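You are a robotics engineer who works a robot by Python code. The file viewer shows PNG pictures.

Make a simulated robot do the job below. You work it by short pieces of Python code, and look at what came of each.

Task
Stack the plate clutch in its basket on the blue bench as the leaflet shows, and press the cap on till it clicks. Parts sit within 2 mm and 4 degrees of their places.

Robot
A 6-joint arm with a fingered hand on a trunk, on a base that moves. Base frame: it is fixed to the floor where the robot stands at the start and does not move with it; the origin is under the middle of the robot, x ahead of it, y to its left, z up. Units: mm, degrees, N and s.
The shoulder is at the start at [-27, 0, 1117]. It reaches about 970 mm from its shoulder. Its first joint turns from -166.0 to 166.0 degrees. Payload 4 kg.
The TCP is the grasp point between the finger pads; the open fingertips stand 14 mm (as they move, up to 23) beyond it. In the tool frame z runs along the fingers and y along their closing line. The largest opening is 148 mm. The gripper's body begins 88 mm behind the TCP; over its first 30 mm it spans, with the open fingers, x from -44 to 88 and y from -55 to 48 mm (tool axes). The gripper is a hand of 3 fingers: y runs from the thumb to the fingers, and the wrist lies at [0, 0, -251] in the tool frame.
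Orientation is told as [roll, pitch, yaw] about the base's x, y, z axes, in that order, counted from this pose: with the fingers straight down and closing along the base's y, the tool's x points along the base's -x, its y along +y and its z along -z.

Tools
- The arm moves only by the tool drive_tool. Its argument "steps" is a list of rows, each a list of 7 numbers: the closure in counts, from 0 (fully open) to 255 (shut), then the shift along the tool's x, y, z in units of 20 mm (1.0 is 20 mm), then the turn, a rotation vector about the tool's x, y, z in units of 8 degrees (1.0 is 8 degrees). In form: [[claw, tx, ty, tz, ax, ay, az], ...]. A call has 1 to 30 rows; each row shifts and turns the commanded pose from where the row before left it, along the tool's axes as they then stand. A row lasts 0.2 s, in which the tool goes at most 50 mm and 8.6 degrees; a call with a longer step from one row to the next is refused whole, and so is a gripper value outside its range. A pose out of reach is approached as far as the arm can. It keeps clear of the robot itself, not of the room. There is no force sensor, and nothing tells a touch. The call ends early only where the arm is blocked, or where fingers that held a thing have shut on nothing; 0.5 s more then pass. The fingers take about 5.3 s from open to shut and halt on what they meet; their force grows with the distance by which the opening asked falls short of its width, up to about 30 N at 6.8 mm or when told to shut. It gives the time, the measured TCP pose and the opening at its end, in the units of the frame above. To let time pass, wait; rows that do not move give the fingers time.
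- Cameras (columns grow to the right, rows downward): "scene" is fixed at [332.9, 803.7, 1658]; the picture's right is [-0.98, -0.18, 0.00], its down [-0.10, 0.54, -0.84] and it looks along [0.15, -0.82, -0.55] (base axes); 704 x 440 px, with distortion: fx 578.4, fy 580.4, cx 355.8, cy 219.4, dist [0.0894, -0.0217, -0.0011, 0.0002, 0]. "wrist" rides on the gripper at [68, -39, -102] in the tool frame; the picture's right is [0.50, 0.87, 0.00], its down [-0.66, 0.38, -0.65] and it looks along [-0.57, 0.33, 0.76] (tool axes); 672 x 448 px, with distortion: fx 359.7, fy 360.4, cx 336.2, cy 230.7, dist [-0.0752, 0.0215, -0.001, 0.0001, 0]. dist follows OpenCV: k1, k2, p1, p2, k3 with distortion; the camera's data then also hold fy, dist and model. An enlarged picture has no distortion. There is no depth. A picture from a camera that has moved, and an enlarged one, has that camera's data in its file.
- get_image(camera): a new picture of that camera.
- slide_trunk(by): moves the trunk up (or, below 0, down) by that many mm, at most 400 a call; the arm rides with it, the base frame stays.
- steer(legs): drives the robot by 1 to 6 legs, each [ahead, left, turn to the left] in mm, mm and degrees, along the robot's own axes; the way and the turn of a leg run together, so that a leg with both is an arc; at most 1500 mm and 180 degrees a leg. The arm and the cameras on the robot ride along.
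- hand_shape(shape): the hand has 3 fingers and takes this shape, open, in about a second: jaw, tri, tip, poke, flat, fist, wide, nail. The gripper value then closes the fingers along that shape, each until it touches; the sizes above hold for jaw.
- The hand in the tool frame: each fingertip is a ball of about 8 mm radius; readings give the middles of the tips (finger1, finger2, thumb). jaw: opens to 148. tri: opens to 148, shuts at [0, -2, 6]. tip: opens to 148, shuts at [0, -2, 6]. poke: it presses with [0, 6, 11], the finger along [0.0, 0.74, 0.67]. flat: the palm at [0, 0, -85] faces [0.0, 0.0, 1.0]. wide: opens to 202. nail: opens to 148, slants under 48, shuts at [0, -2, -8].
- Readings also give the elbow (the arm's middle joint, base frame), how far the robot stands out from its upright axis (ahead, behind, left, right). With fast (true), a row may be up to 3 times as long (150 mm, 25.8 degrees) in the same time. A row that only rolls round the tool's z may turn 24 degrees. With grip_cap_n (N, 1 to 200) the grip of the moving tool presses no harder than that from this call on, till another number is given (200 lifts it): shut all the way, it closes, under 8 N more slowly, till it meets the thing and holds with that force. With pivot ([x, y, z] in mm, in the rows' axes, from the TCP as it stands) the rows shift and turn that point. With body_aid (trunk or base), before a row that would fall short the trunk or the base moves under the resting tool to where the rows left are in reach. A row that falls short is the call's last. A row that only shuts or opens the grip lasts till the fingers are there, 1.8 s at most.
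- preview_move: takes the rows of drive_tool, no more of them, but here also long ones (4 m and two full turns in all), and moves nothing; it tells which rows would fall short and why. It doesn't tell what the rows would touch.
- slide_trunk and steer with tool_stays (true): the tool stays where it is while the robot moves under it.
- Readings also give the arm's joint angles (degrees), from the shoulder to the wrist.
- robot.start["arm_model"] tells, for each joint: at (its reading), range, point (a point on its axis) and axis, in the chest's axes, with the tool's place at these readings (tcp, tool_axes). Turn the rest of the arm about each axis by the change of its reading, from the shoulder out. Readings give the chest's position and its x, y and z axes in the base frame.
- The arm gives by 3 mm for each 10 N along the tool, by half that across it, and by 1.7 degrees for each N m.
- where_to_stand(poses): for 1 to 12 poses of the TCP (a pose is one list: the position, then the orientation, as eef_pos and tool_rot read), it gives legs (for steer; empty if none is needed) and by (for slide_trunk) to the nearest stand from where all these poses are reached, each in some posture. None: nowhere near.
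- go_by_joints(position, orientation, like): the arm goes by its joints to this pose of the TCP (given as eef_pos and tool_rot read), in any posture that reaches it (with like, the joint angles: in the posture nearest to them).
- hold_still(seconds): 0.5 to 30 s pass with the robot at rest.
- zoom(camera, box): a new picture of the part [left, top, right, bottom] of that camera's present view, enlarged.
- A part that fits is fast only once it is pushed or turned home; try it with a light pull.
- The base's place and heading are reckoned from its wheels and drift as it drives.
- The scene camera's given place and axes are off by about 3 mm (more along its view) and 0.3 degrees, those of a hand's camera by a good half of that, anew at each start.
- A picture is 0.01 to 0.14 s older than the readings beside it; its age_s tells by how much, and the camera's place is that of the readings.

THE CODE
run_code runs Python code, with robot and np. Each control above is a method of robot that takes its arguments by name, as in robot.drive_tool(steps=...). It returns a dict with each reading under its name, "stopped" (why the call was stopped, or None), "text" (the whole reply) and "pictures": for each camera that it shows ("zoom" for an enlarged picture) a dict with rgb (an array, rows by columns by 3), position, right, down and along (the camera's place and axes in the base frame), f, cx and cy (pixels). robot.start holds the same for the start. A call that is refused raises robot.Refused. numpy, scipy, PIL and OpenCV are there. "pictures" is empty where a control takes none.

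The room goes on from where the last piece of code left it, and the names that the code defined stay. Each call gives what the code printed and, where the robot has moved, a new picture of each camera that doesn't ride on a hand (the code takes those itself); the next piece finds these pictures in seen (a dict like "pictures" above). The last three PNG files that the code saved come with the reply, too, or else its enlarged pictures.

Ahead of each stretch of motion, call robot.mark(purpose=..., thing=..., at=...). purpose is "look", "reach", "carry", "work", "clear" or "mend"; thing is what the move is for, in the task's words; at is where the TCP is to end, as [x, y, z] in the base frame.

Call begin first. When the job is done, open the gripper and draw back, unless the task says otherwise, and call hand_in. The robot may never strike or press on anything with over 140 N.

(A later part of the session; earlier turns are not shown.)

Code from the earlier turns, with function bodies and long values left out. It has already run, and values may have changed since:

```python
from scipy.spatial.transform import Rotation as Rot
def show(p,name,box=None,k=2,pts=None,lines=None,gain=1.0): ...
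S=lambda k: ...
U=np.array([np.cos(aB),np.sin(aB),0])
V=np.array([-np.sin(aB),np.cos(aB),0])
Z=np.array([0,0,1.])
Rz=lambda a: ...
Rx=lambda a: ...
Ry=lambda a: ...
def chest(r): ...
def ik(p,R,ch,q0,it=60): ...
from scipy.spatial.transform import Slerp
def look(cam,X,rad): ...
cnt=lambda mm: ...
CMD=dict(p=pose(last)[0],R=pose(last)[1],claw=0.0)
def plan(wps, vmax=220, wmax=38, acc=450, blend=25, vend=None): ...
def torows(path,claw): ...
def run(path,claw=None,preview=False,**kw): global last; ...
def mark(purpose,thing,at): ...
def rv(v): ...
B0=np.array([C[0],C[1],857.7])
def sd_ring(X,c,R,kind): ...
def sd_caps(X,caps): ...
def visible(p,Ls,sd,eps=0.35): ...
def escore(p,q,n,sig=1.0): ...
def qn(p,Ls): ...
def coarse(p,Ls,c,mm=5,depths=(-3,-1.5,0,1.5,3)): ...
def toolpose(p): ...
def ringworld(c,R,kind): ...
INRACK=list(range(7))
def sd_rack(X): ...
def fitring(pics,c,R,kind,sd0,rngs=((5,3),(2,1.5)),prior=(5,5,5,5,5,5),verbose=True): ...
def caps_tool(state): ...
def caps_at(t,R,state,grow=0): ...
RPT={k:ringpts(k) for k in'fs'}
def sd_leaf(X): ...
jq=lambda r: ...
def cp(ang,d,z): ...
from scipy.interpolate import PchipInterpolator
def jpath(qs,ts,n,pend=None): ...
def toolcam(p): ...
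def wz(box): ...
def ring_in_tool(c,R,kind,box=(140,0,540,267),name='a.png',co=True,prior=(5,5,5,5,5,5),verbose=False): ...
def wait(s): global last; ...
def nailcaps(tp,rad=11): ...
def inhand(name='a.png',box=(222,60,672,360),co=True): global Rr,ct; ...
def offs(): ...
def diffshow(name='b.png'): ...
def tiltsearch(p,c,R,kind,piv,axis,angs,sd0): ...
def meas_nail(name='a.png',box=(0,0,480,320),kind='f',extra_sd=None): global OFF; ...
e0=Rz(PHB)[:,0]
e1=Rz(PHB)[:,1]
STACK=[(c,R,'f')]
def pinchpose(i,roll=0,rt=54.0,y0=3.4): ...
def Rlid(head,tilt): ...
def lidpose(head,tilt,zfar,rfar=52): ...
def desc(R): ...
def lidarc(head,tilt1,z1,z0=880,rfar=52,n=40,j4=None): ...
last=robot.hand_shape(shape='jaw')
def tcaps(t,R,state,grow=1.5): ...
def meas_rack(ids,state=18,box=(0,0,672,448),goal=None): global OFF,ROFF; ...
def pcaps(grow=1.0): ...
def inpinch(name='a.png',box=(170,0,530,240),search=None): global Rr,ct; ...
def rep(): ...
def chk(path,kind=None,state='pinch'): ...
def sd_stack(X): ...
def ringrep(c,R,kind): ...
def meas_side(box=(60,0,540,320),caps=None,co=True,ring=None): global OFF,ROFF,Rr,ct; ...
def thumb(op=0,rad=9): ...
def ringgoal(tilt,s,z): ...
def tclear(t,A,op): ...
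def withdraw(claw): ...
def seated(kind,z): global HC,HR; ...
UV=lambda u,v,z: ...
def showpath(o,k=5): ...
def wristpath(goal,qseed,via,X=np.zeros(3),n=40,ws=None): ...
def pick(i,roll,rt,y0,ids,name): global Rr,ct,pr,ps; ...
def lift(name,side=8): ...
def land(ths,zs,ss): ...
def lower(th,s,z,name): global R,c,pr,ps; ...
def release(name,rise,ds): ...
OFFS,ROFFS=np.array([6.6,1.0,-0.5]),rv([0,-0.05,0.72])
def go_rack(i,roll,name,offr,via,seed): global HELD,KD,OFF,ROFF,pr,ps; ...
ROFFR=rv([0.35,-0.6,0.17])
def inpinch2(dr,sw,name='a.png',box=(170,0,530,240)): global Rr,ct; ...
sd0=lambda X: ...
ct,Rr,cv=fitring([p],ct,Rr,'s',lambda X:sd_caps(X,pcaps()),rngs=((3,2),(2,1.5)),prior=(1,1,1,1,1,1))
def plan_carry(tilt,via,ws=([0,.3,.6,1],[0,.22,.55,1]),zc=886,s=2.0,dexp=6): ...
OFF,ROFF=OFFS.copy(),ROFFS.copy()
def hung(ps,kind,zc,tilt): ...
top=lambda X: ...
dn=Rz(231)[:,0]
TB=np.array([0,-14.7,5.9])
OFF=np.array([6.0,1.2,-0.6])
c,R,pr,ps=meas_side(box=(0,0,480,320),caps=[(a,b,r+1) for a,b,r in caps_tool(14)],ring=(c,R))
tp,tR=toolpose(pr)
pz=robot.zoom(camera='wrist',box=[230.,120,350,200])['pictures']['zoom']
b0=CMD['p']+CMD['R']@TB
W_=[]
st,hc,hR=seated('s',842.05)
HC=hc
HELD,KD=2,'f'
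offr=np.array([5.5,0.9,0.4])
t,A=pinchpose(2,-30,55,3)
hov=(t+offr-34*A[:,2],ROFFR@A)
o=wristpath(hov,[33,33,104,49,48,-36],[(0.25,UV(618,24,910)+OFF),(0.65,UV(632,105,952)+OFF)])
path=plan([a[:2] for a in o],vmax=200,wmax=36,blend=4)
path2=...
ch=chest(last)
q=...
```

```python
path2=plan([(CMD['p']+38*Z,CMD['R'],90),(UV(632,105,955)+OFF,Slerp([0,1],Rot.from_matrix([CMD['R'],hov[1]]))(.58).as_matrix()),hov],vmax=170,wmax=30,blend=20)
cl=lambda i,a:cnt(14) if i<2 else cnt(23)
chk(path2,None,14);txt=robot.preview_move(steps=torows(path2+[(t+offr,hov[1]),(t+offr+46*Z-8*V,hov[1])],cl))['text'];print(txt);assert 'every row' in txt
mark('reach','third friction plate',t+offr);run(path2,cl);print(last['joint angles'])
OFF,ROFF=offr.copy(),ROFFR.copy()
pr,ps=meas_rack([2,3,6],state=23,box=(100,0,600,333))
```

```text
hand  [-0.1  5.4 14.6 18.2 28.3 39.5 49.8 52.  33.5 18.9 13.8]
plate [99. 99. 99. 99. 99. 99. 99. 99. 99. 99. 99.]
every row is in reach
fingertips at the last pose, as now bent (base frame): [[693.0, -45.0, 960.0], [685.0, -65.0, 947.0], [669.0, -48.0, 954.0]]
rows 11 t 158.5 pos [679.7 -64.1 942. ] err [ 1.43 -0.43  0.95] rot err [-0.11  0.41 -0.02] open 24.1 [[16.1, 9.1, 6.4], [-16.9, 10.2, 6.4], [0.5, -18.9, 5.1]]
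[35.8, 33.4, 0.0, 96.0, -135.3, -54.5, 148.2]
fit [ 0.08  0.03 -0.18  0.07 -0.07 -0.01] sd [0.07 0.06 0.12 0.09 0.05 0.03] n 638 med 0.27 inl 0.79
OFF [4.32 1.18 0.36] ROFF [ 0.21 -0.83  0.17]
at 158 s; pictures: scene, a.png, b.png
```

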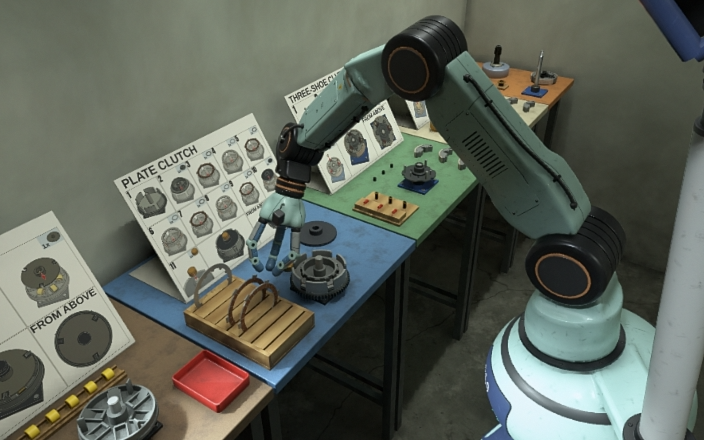

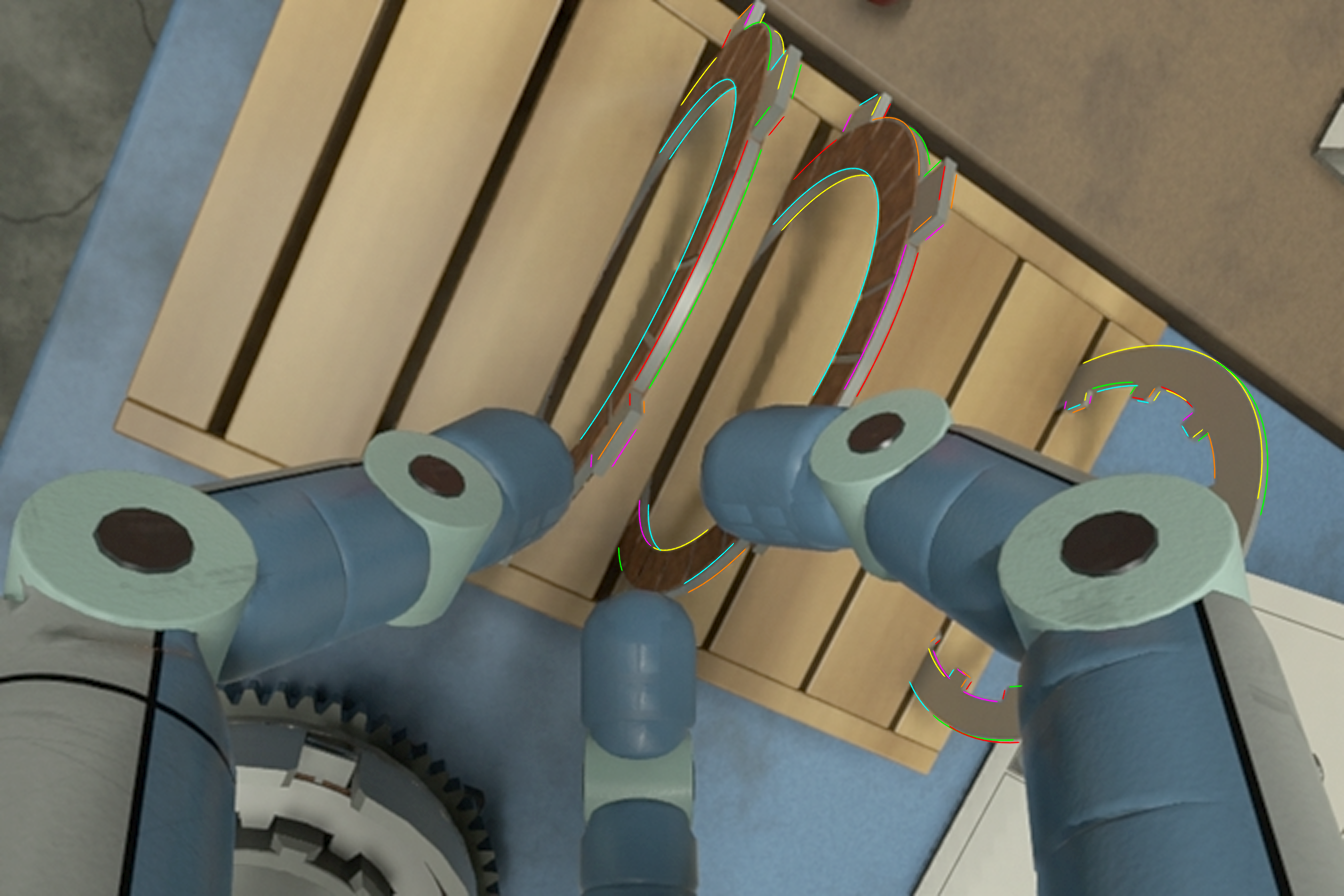

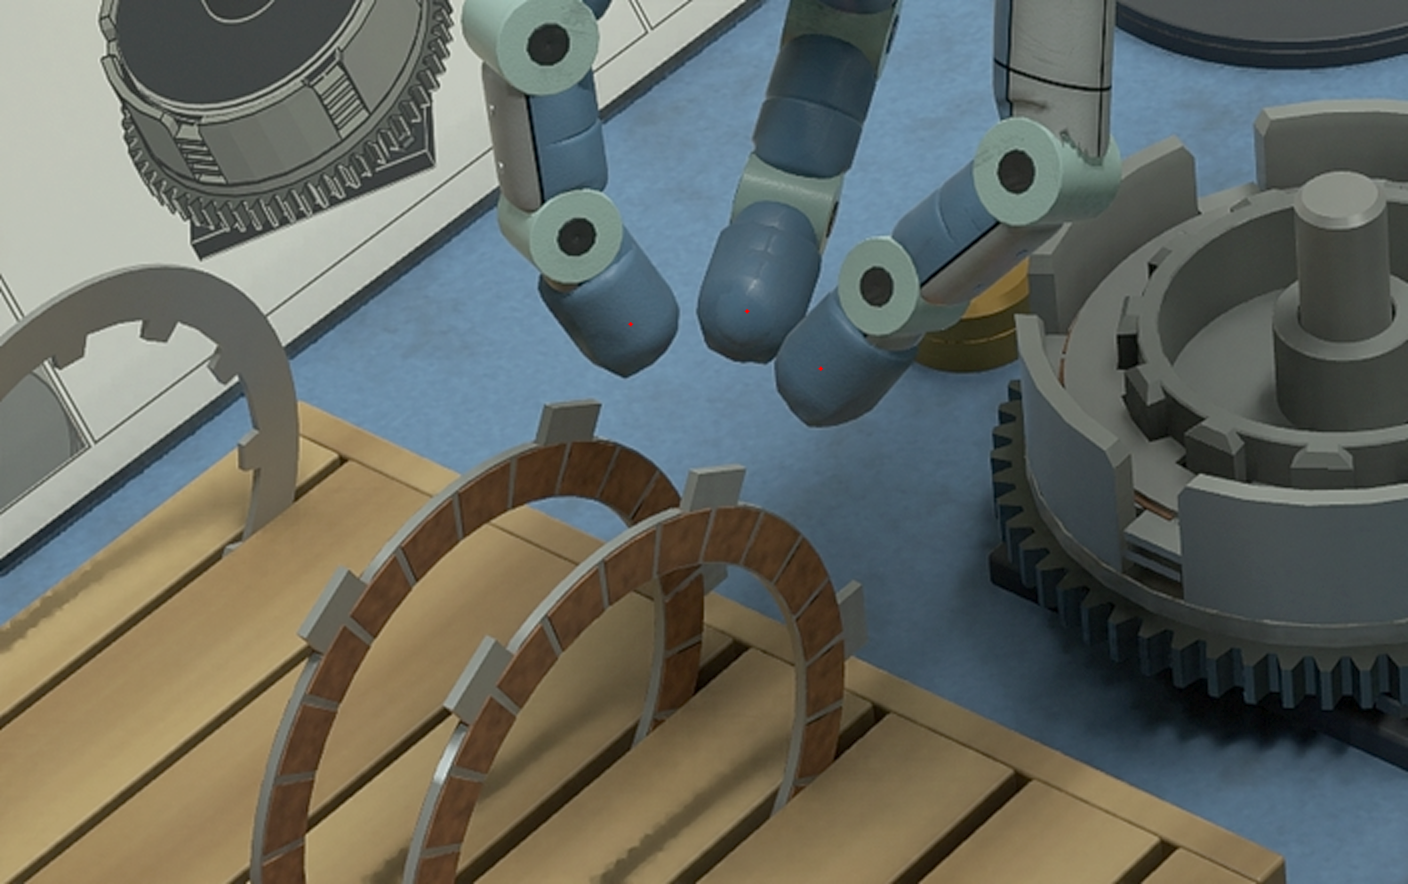

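```python
def scenefit(dr,sw):
    global ct,Rr
    tp,tR=CMD['p']-OFF,ROFF.T@CMD['R'];ps=S(look('scene',tp+45*tR[:,2],70));cw=[(tp+tR@a,tp+tR@b,r) for a,b,r in pcaps()]
    sd0=lambda X:np.minimum(sd_caps(X,cw),sd_rack(X));piv=tp+tR@np.array([0,-2.4,5.5]);c0=tp+tR@ct;R0=tR@Rr
    Ls=[L for _,L in visible(ps,ringworld(c0,R0,KD),lambda X:np.minimum(sd0(X),sd_ring(X,c0,R0,KD)),.15)];best=(-1,)
    for a in dr:
        for b in sw:
            W=tR@Rx(a)@Ry(b)@tR.T;L2=[(L-piv)@W.T+piv for L in Ls];c2=piv+W@(c0-piv);d=coarse(ps,L2,c2,2.5,(0,));s_=escore(ps,*qn(ps,[L+d for L in L2]),1.2)
            if s_>best[0]: best=(s_,a,b,c2+d,W@R0)
    c_,R_,cv=fitring([ps],*best[3:],KD,sd0,prior=(1,1,1,3,3,3));show(ps,'b.png',lines=[L for _,L in cv],gain=1.3)
    ct=(c_-tp)@tR;Rr=tR.T@R_;print(best[:3]);rep()
    p=wz((170,0,530,240));sdc=lambda X:sd_caps(X,pcaps())
    ct=ct+coarse(p,[L for _,L in visible(p,ringworld(ct,Rr,KD),lambda X:np.minimum(sdc(X),sd_ring(X,ct,Rr,KD)),.15)],ct,1.8,(0,))
    ct,Rr,cv=fitring([p],ct,Rr,KD,sdc,rngs=((3,2),(2,1.5)),prior=(1,1,1,1,1,1));rep();show(p,'a.png',lines=[L for _,L in cv],gain=1.4)
def lift(name,side=8):
    a=CMD['p'];g=a+46*Z-1.0*U-side*V
    mark('carry',name,g)
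    run(plan([(a+10*Z-1.0*U,CMD['R']),(g,CMD['R'])],vmax=55,blend=5));INRACK.remove(HELD)
    scenefit(np.arange(-8,4.1,2),np.arange(-6,2.1,2))
ok=pick(2,-30,55.0,2.8,[2,3,6],'third friction plate');print(ok)
if ok:
    T=np.array(last['fingertips']);rr=np.hypot(T[:,0]-ct[0],T[:,2]-ct[2]);print(rr)
    if rr.min()>47 and rr.max()<52.6: ct[1]=-2.0;lift('third friction plate')
```

```text
rows 4 t 159.8 pos [682.1 -47.8 912.3] err [-1.31 -0.2   0.73] rot err [ 0.03  0.64 -0.02] open 24.1 [[16.1, 9.1, 6.4], [-16.9, 10.2, 6.4], [0.5, -18.9, 5.1]]
fit [ 0.07  0.   -0.09  0.04 -0.06 -0.01] sd [0.05 0.04 0.09 0.07 0.04 0.02] n 643 med 0.30 inl 0.82
OFF [5.49 1.1  0.12] ROFF [ 0.08 -1.01  0.13]
ring in tool [ 0.14 -1.48 55.4 ]
rows 2 t 161.5 pos [682.1 -48.1 912.5] err [-1.31 -0.5   0.93] rot err [ 0.03  0.64 -0.02] open 4.4 [[5.5, 4.8, 4.9], [-6.6, 3.5, 4.8], [0.4, -9.9, 4.6]]
True
[50.78 51.05 50.8 ]
rows 5 t 163.0 pos [679.2 -53.9 959.3] err [-0.22  0.71  1.73] rot err [ 0.    0.56 -0.07] open 4.5 [[5.5, 4.8, 4.9], [-6.6, 3.5, 4.8], [0.4, -9.9, 4.6]]
fit [ 0.01 -0.02 -0.01 -0.02 -0.   -0.02] sd [0.23 0.54 0.5  0.07 0.05 0.05] n 396 med 0.26 inl 0.88
(np.float64(3.455003466478402), np.float64(-2.0), np.float64(-2.0))
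ring in tool [-1.55 -0.11 55.3 ] droop to thumb -2.0 twist 0.2 tip r [50.68 50.6  51.05] tip h [ 6.69  5.35 -8.01] phase -147.6
fit [ 0.03  0.03  0.1   0.03  0.13 -0.03] sd [0.08 0.1  0.39 0.05 0.16 0.06] n 270 med 0.29 inl 0.70
ring in tool [-1.48 -1.24 56.11] droop to thumb -1.7 twist 0.2 tip r [51.48 51.41 51.79] tip h [ 7.61  6.26 -7.1 ] phase -148.4
at 163 s; pictures: scene, b.png, a.png
```

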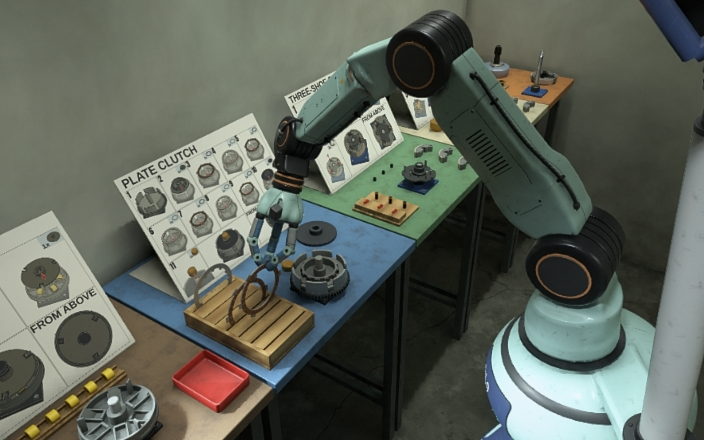

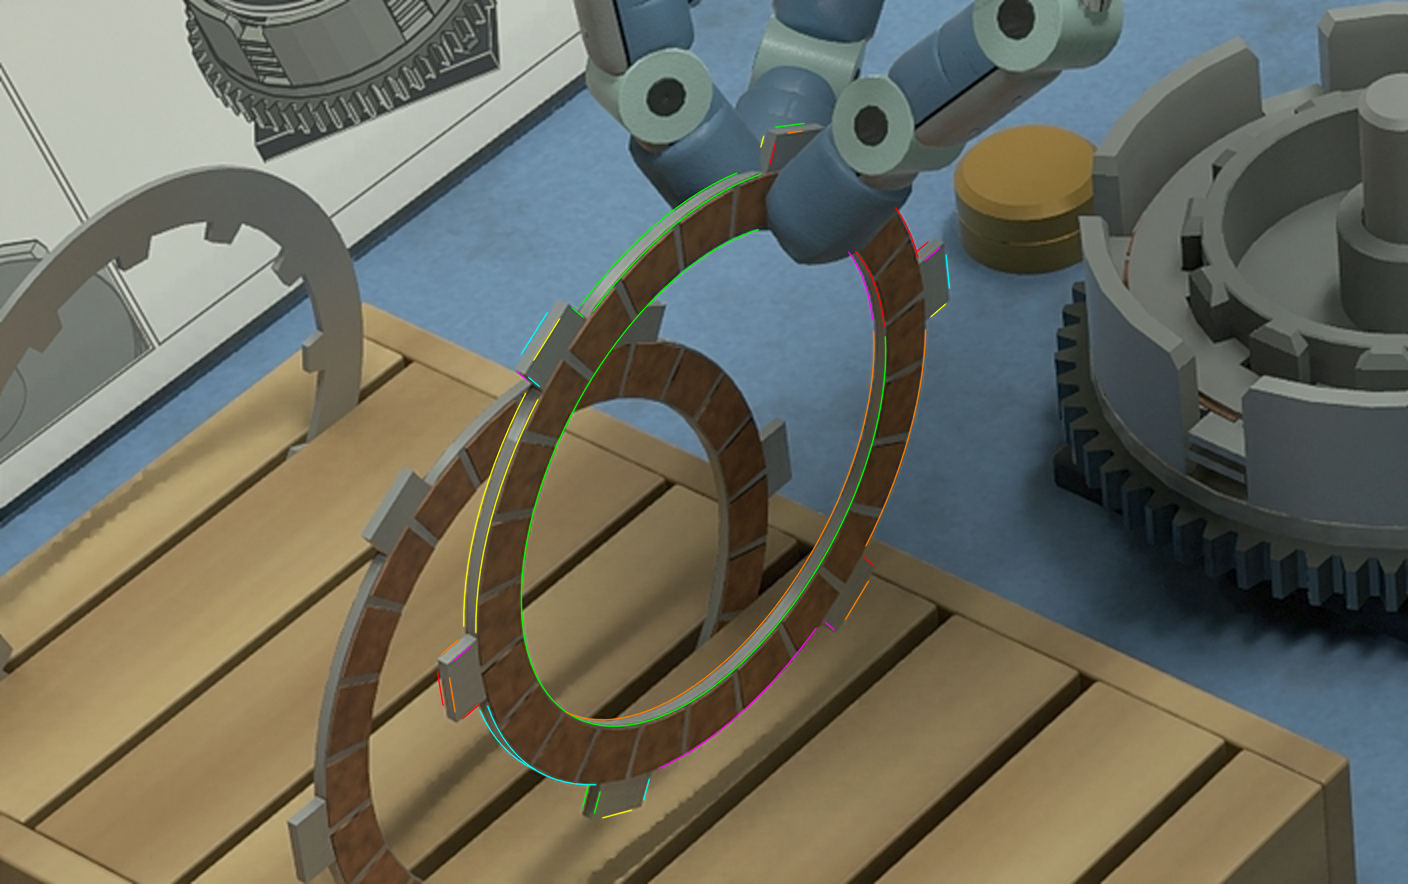

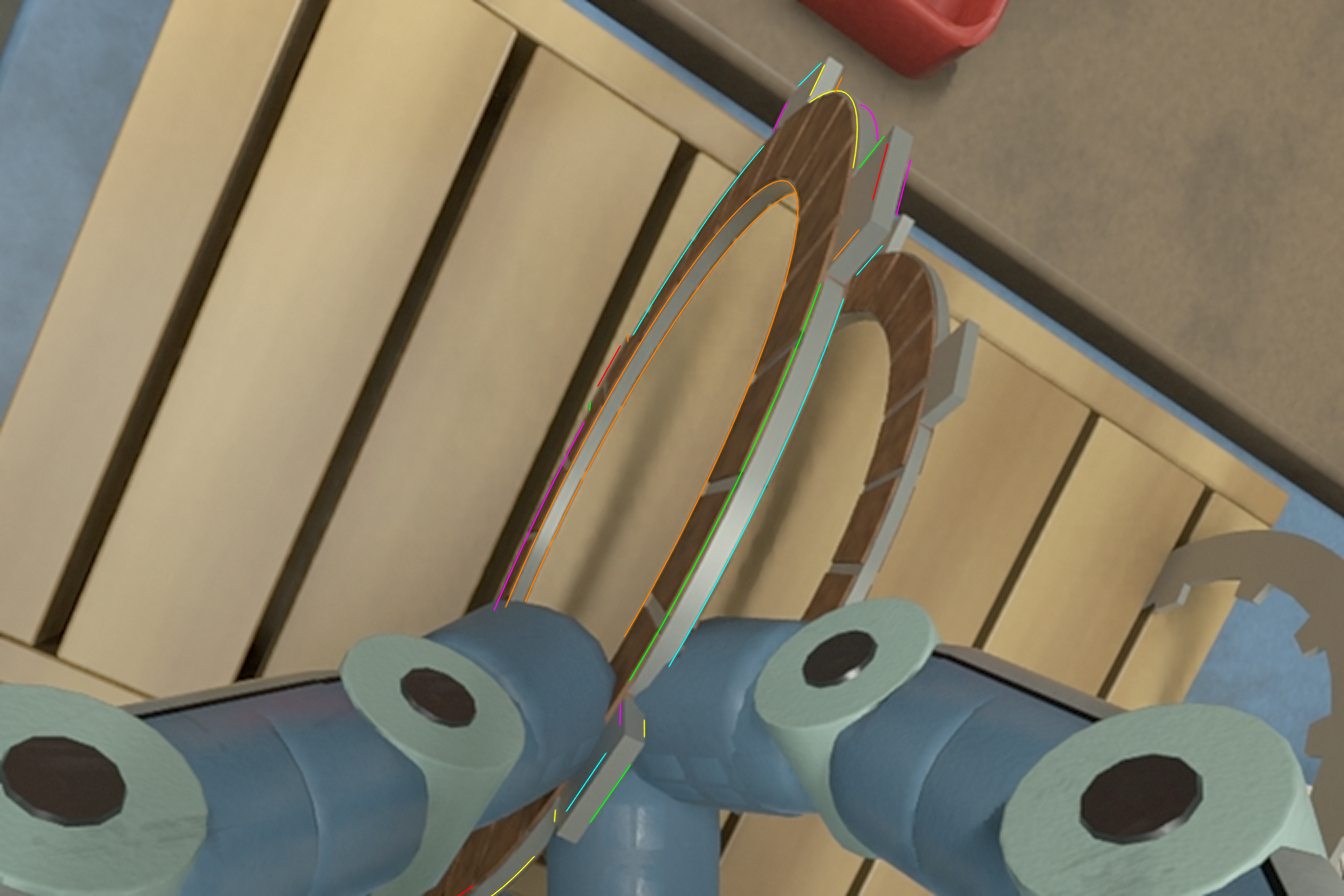

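```python
wristpath_j=wristpath
def wristpath(goal,qseed,via,X=np.zeros(3),n=40,ws=None):
    ch=chest(last);q=jq(last)
    f=PchipInterpolator([0]+[v[0] for v in via]+[1],np.array([CMD['p']+CMD['R']@X]+[v[1] for v in via]+[goal[0]+goal[1]@X])@np.c_[U,V,Z])
    w=(lambda s:s) if ws is None else PchipInterpolator(*ws);o=[];sl=Slerp([0,1],Rot.from_matrix([CMD['R'],goal[1]]))
    for s in np.linspace(0,1,n+1)[1:]:
        B=sl(float(np.clip(w(s),0,1))).as_matrix();a=np.c_[U,V,Z]@f(s)-B@X;q=ik(a,B,ch,q)[0];o.append((a,B,q.copy()))
    Q=np.array([x[2] for x in o]);print('J5 nearest zero',np.abs(Q[:,4]).min(),'max',np.abs(Q).max(0));assert np.abs(Q[:,4]).min()>18 and np.abs(Q[:,5]).max()<168 and np.abs(Q[:,3]).max()<160
    return o
path=plan_carry(16,[(0.3,UV(638,155,928)),(0.6,UV(634,90,922))],dexp=4)
mark('carry','third friction plate',path[-1][0]);run(path)
OFF,ROFF=OFFS.copy(),ROFFS.copy()
p=inpinch2(np.arange(0,9.1,1.3),np.arange(-3,4.6,1.5))
c,R,pr,ps=meas_side()
land((14,15.5,17),(862,860.5,859),(0.5,0.8,1.1,1.4,1.7))
```

```text
J5 nearest zero 43.4183727358629 max [ 64.05  47.94 134.73 134.71  82.63 147.41]
[637. 172. 969.] [-17.9  82.3  29.9] [  39.   27.  103. -132.  -51.  139.]
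[629. 140. 976.] [-13.1  74.   28.5] [  43.   24.  109. -126.  -48.  126.]
[620. 110. 974.] [-7.9 64.5 26.2] [  48.   22.  116. -114.  -44.  106.]
[610.  80. 968.] [-2.4 53.6 22.4] [ 53.  22. 124. -98. -44.  80.]
[602.  61. 959.] [ 2.2 43.2 17.6] [ 57.  24. 130. -82. -49.  54.]
[596.  47. 946.] [ 5.7 33.8 12.4] [ 60.  29. 133. -71. -58.  32.]
[591.  37. 927.] [ 8.2 24.7  6.6] [ 63.  38. 135. -65. -70.  14.]
[587.  32. 905.] [ 9.7 15.9  0.4] [ 64.  48. 133. -62. -83.  -0.]
hand  [27.6 35.2 46.4 61.  72.4 76.3 73.  69.2 64.9 60.2 54.6 47.7 39.9 31.1 27.3 25.3 19.  16.7]
plate [13.3 16.6 22.5 20.3 17.4 16.  18.4 16.3 16.5 17.4 18.3 20.  19.5 18.2 16.5 14.6 13.2 12.7]
least 5.261701071795073
Traceback (most recent call last):
  File "code139", line 10, in <module>
    path=plan_carry(16,[(0.3,UV(638,155,928)),(0.6,UV(634,90,922))],dexp=4)
  File "code128", line 10, in plan_carry
    txt=robot.preview_move(steps=torows(path,255)[:30])['text'];assert 'every row' in txt and m>7,txt
                                                                       ^^^^^^^^^^^^^^^^^^^^^^^^^^
AssertionError: every row is in reach
fingertips at the last pose, as now bent (base frame): [[564.0, -187.0, 910.0], [566.0, -199.0, 909.0], [561.0, -193.0, 896.0]]
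at 163 s; pictures: scene
```

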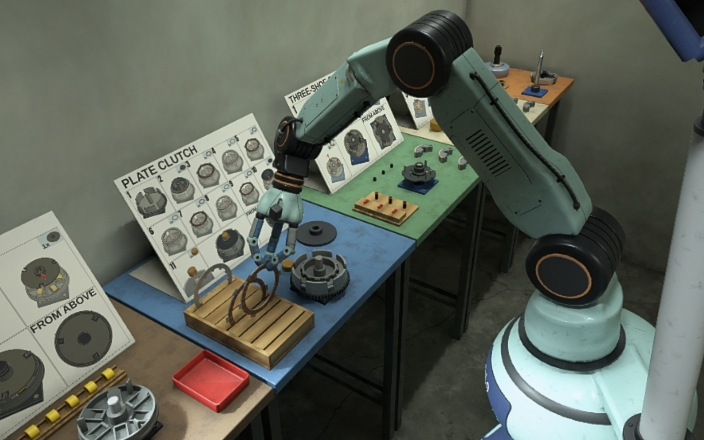

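```python
path=plan_carry(15,[(0.3,UV(638,155,926)),(0.6,UV(634,90,920))],dexp=4,zc=888)
mark('carry','third friction plate',path[-1][0]);run(path)
OFF,ROFF=OFFS.copy(),ROFFS.copy()
p=inpinch2(np.arange(0,9.1,1.3),np.arange(-3,4.6,1.5))
c,R,pr,ps=meas_side()
land((14,15.5,17),(862,860.5,859),(0.5,0.8,1.1,1.4,1.7))
```

```text
J5 nearest zero 43.375899380269246 max [ 64.21  48.52 134.74 134.67  83.84 147.36]
[637. 172. 968.] [-17.9  82.2  29.9] [  39.   27.  103. -132.  -51.  139.]
[629. 140. 974.] [-13.1  73.8  28.6] [  43.   24.  110. -125.  -47.  125.]
[620. 110. 972.] [-7.9 64.2 26.2] [  48.   22.  117. -114.  -44.  105.]
[610.  80. 966.] [-2.3 53.1 22.4] [ 53.  22. 124. -97. -44.  78.]
[602.  61. 957.] [ 2.3 42.6 17.7] [ 57.  24. 130. -81. -50.  53.]
[595.  47. 944.] [ 5.7 33.  12.4] [ 60.  30. 134. -70. -59.  31.]
[591.  37. 927.] [ 8.2 23.9  6.6] [ 63.  38. 135. -64. -71.  14.]
[587.  32. 907.] [ 9.7 14.9  0.4] [ 64.  49. 133. -62. -84.  -1.]
hand  [27.6 35.  46.  60.1 71.  74.  70.7 66.8 62.5 57.7 52.2 45.7 38.3 30.1 27.6 25.  19.3 16.7]
plate [13.2 16.3 21.7 19.6 15.5 15.7 16.9 15.6 15.7 16.5 17.3 19.1 19.2 18.7 17.9 16.8 16.1 15.7]
least 8.25558191752566
rows 18 t 167.1 pos [ 558.8 -193.3  909. ] err [-1.51  0.56  2.34] rot err [-0.15  0.23 -0.43] open 3.9 [[6.8, 5.2, 4.9], [-5.9, 5.0, 5.3], [-0.5, -9.2, 5.9]]
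search (np.float64(3.001948224272655), np.float64(2.6), np.float64(1.5))
fit [ 0.03 -0.06 -0.38 -0.01 -0.07 -0.02] sd [0.07 0.09 0.37 0.05 0.14 0.06] n 263 med 0.30 inl 0.75
ring in tool [-0.57 -3.38 56.12] droop to thumb 1.3 twist 0.2 tip r [51.93 51.29 50.08] tip h [ 7.42  7.17 -6.99] phase -149.7
fit [ 0.29 -0.07 -0.08  0.03 -0.04  0.07] sd [0.27 0.1  0.07 0.05 0.05 0.09] n 360 med 0.25 inl 0.79
tool [ 554.04 -194.42  907.66] [ 8.9 15.2  0.4] OFF [ 6.27  0.55 -0.99] ROFF [ 0.02 -0.28  0.79] woff [ 3.03  2.44 -1.07]
ring: fwd 2.71 side 1.24 z 889.65 tilt 16.6 roll 0.2 phase err 1.27
fit [-0.   -0.02 -0.01  0.   -0.02 -0.04] sd [0.04 0.04 0.03 0.04 0.03 0.07] n 670 med 0.28 inl 0.78
ring: fwd 1.75 side 1.55 z 889.58 tilt 16.5 roll 0.2 phase err 0.72
ring in tool [-0.24 -3.7  55.23] droop to thumb 1.3 twist 0.1 tip r [51.   50.43 49.2 ] tip h [ 7.8   7.58 -6.59] phase -149.2
14 862 [0.3 0.5 0.5 0.3 0.1] thumb 1.5 open -0.2 low 847.3 845.8
14 860.5 [ 0.3  0.5  0.4  0.1 -0.1] thumb 0.7 open -1.0 low 845.8 844.3
14 859 [ 0.3  0.5  0.4  0.1 -0.1] thumb -0.1 open -1.7 low 844.3 842.8
15.5 862 [0.1 0.4 0.6 0.3 0. ] thumb 2.5 open 0.7 low 845.9 844.3
15.5 860.5 [0.1 0.4 0.6 0.3 0. ] thumb 1.6 open -0.1 low 844.4 842.8
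15.5 859 [0.1 0.3 0.6 0.3 0. ] thumb 0.7 open -0.9 low 842.9 841.3
17 862 [-0.1  0.2  0.4  0.5  0.2] thumb 3.5 open 1.6 low 844.3 842.7
17 860.5 [-0.1  0.2  0.4  0.5  0.2] thumb 2.5 open 0.8 low 842.8 841.2
17 859 [-0.4 -0.1  0.2  0.5  0.2] thumb 1.6 open -0.0 low 841.3 839.7
at 167 s; pictures: scene, a.png, b.png
```

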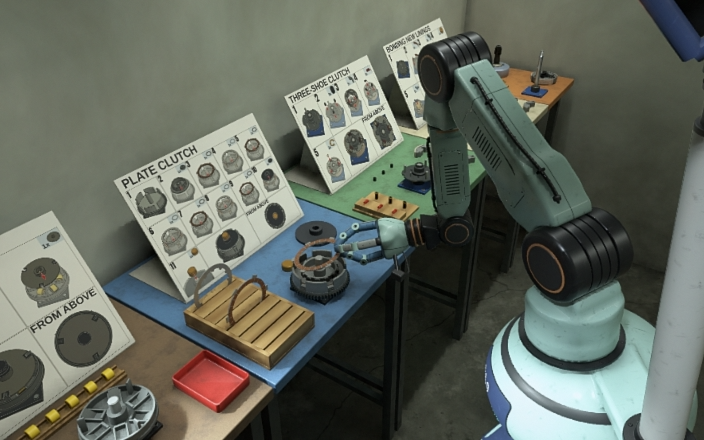

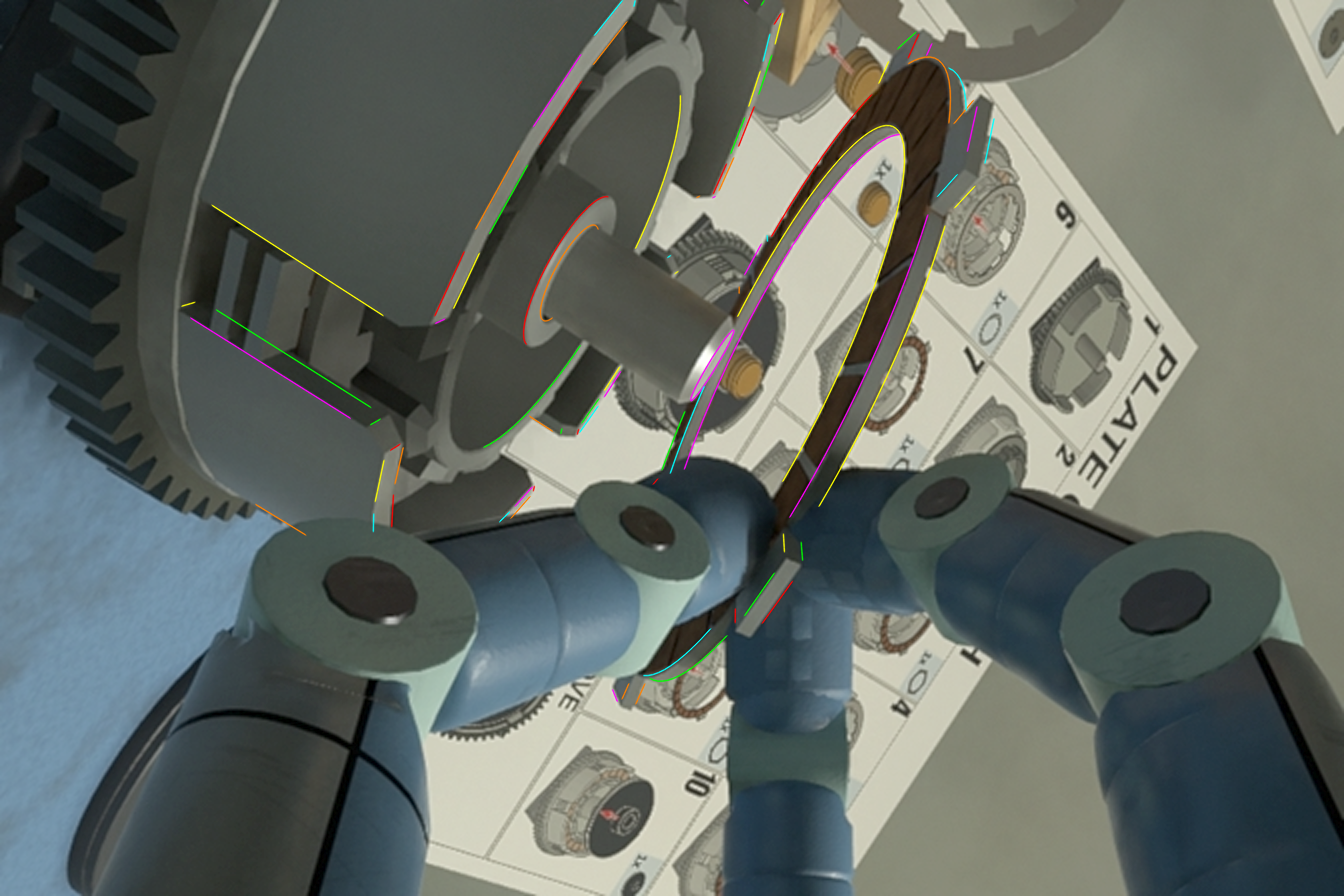

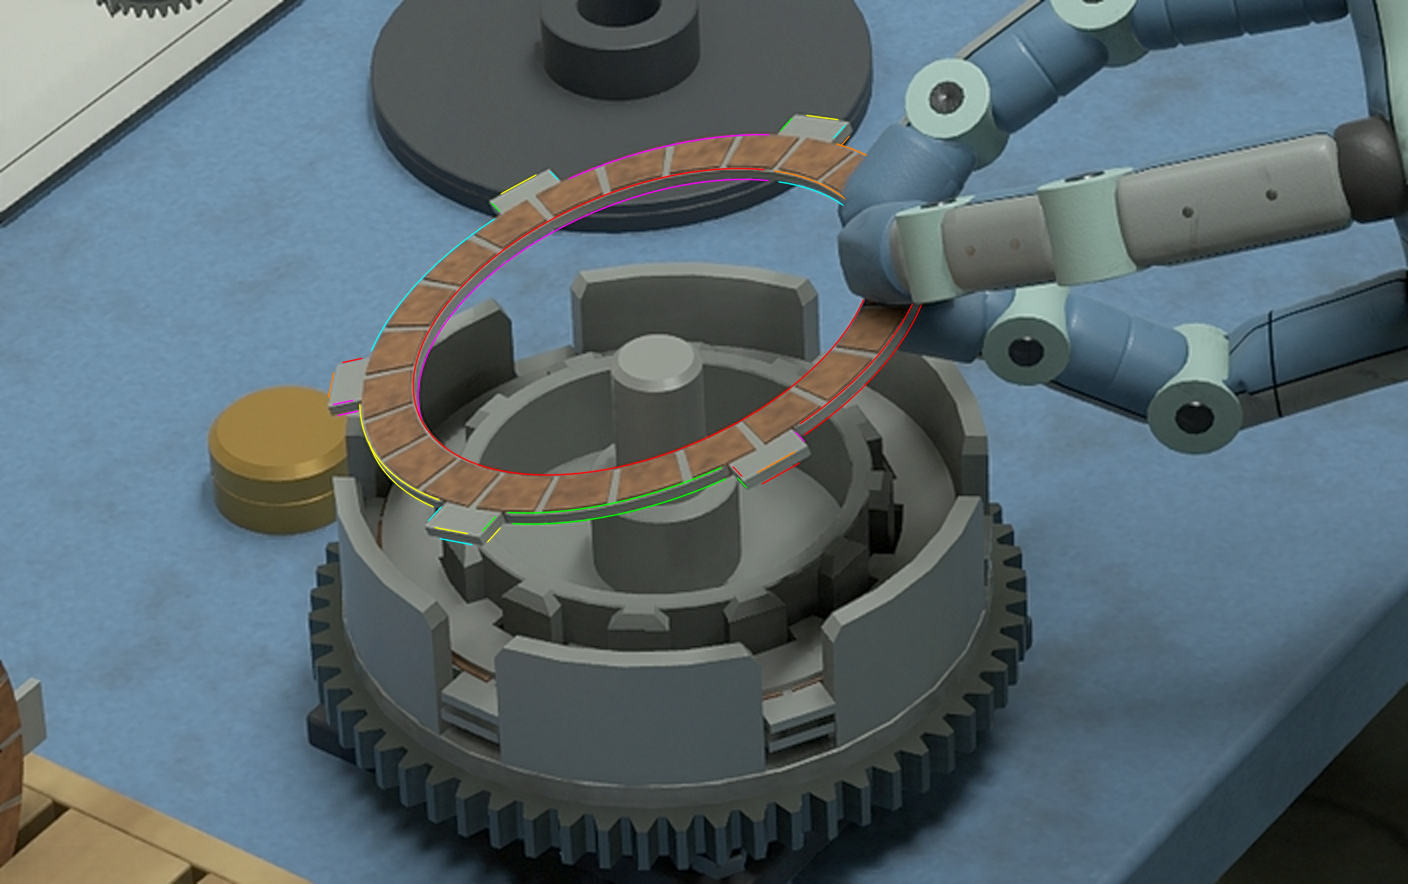

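```python
lower(15.3,1.2,861.0,'third friction plate')
```

```text
hand  [15.2 12.6  8.9  6.1  4.6  2.5  0.5]
plate [10.2  6.9  3.9  1.5  0.8  0.8  0.4]
rows 7 t 168.7 pos [ 556.7 -195.5  878.4] err [-2.8  -0.64  1.41] rot err [-0.11  0.44 -0.12] open 3.9 [[6.8, 5.2, 4.9], [-5.9, 5.0, 5.3], [-0.5, -9.2, 5.9]]
fit [0.02 0.07 0.02 0.   0.   0.09] sd [0.26 0.11 0.05 0.07 0.04 0.16] n 207 med 0.26 inl 0.76
tool [ 552.66 -195.99  877.75] [ 8.6 14.2  0.4] OFF [ 6.84  1.13 -0.76] ROFF [-0.03 -0.42  0.41] woff [ 2.85  3.54 -0.93]
ring: fwd 0.52 side -0.13 z 860.66 tilt 15.4 roll 0.0 phase err 0.39
fit [ 0.05 -0.01  0.02  0.03 -0.01 -0.02] sd [0.05 0.05 0.03 0.04 0.04 0.07] n 580 med 0.40 inl 0.76
ring: fwd 0.07 side -0.12 z 861.94 tilt 14.0 roll -0.3 phase err 0.09
ring in tool [-0.21 -2.57 54.47] droop to thumb -0.2 twist -0.1 tip r [50.04 49.47 48.59] tip h [ 7.91  7.74 -6.47] phase -148.9
clear -0.06986816797739337 -1.765729612912498
at 169 s; pictures: scene, a.png, b.png
```

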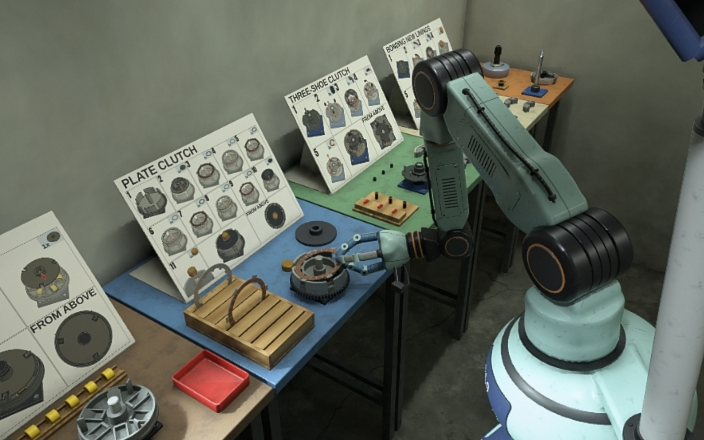

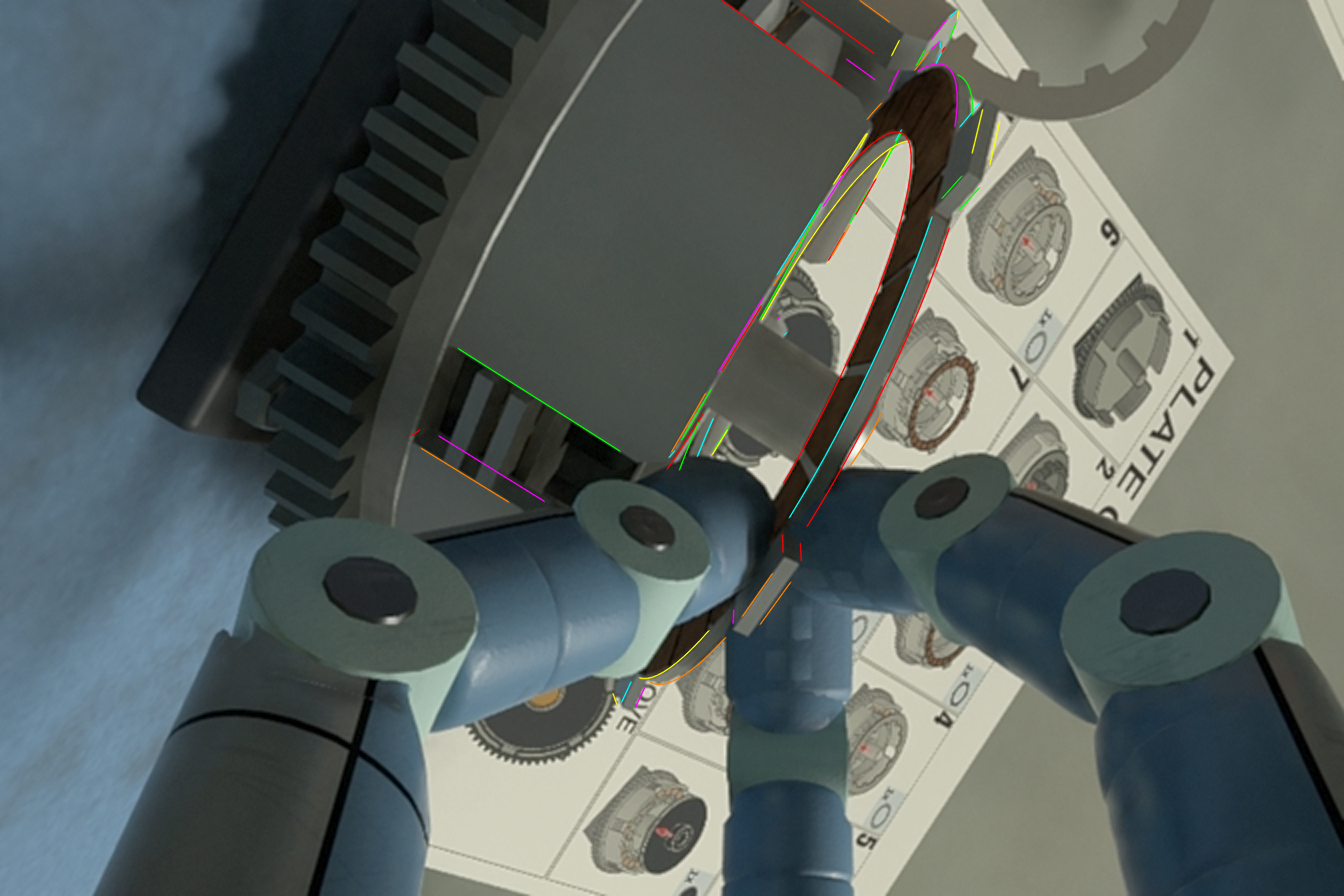

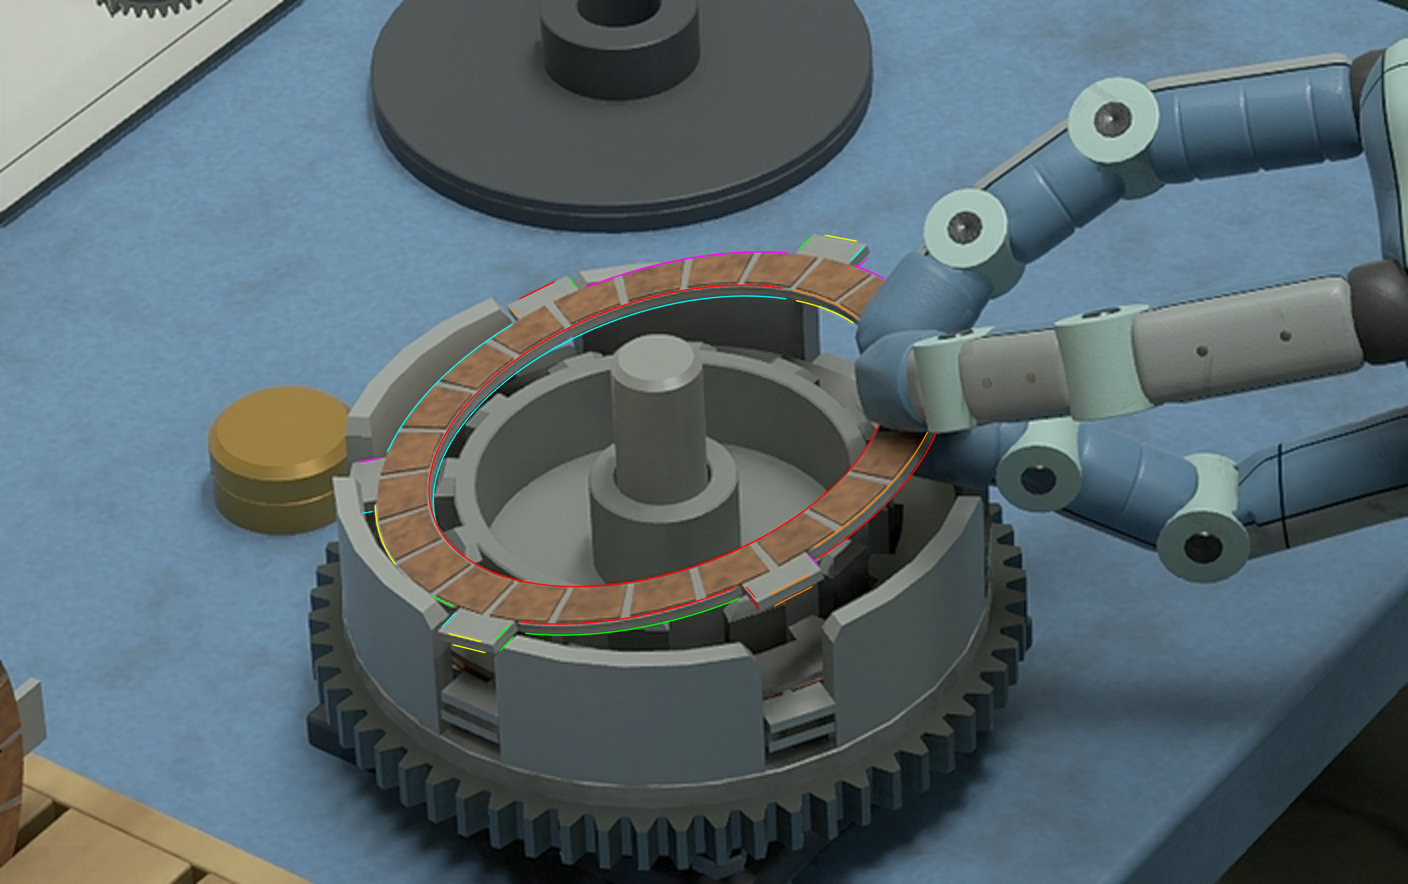

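```python
a=CMD['p']+1.1*e0;mark('carry','third friction plate',a)
run([(a,CMD['R']),(a+1.5*Z+0.2*e0,CMD['R']),(a+1.5*Z+0.2*e0,CMD['R'])],lambda i,_:255 if i==0 else cnt(14))
def lidfit(c,R):
    ps=S(look('scene',B0+10*Z-10*e0,65));tp,tR=CMD['p']-OFF,ROFF.T@CMD['R'];cw=caps_at(tp,tR,14,1);sd0=lambda X:np.minimum(sd_caps(X,cw),sd_stack(X))
    s_,a,c,R=tiltsearch(ps,c,R,KD,tp,e1,np.arange(-2,5,1.),sd0);c,R,cv=fitring([ps],c,R,KD,sd0,prior=(1,.5,2,3,3,3));ringrep(c,R,KD)
    print('lowest',(RPT[KD]@R.T+c)[:,2].min());show(ps,'b.png',lines=[L for _,L in cv],gain=1.3);return c,R
c,R=lidfit(c,R)
```

```text
rows 3 t 169.8 pos [ 558.7 -195.2  879.5] err [-2.09 -0.51  1.01] rot err [-0.11  0.44 -0.12] open 12.0 [[11.1, 7.0, 5.0], [-9.7, 6.7, 4.9], [-0.3, -13.8, 6.1]]
fit [ 0.03 -0.12 -0.05 -0.03 -0.02 -0.03] sd [0.14 0.47 0.38 0.07 0.08 0.08] n 306 med 0.43 inl 0.79
ring: fwd 1.51 side 0.24 z 859.00 tilt 16.3 roll -0.1 phase err -0.21
lowest 840.4474446233162
at 170 s; pictures: scene, b.png
```

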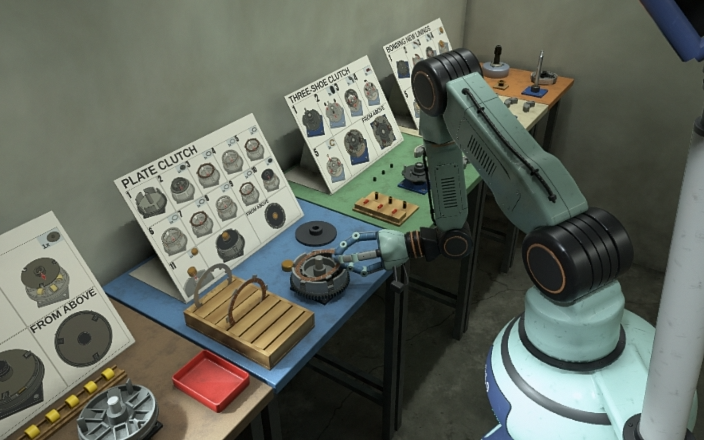

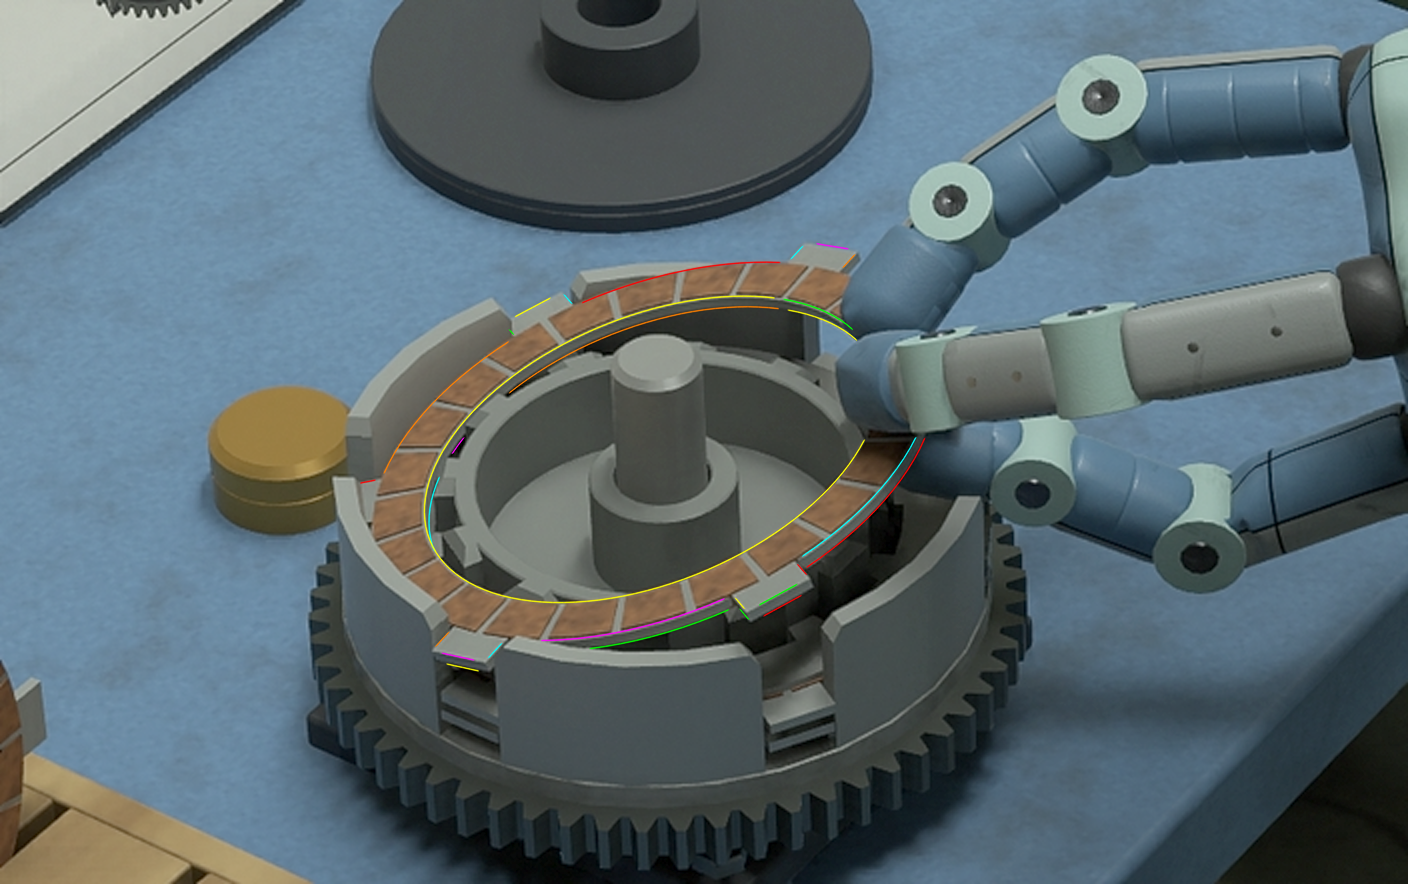

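```python
a=CMD['p'];ds=(2,7,14,25,38,44);mark('clear','third friction plate',a-44*e0)
run([(a-d*e0-min(0.15*d,1.8)*Z,CMD['R']) for d in ds])
st,hc,hR=seated('f',844.5)
```

```text
rows 6 t 171.5 pos [ 516.6 -200.   878.5] err [-0.56  0.4   1.81] rot err [-0.11  0.44 -0.12] open 14.2 [[13.1, 7.1, 6.0], [-11.8, 8.1, 6.1], [-0.3, -13.8, 6.1]]
fit [-0.01  0.01 -0.02 -0.07  0.01 -0.03] sd [0.11 0.36 0.28 0.09 0.11 0.1 ] n 195 med 0.26 inl 0.77
ring: fwd -0.25 side 0.89 z 844.39 tilt 0.4 roll -0.1 phase err -0.23
hub [-0.13 -0.44 -5.1 ] [-0.01  0.02  7.14]
at 171 s; pictures: scene, a.png, b.png, c.png
```

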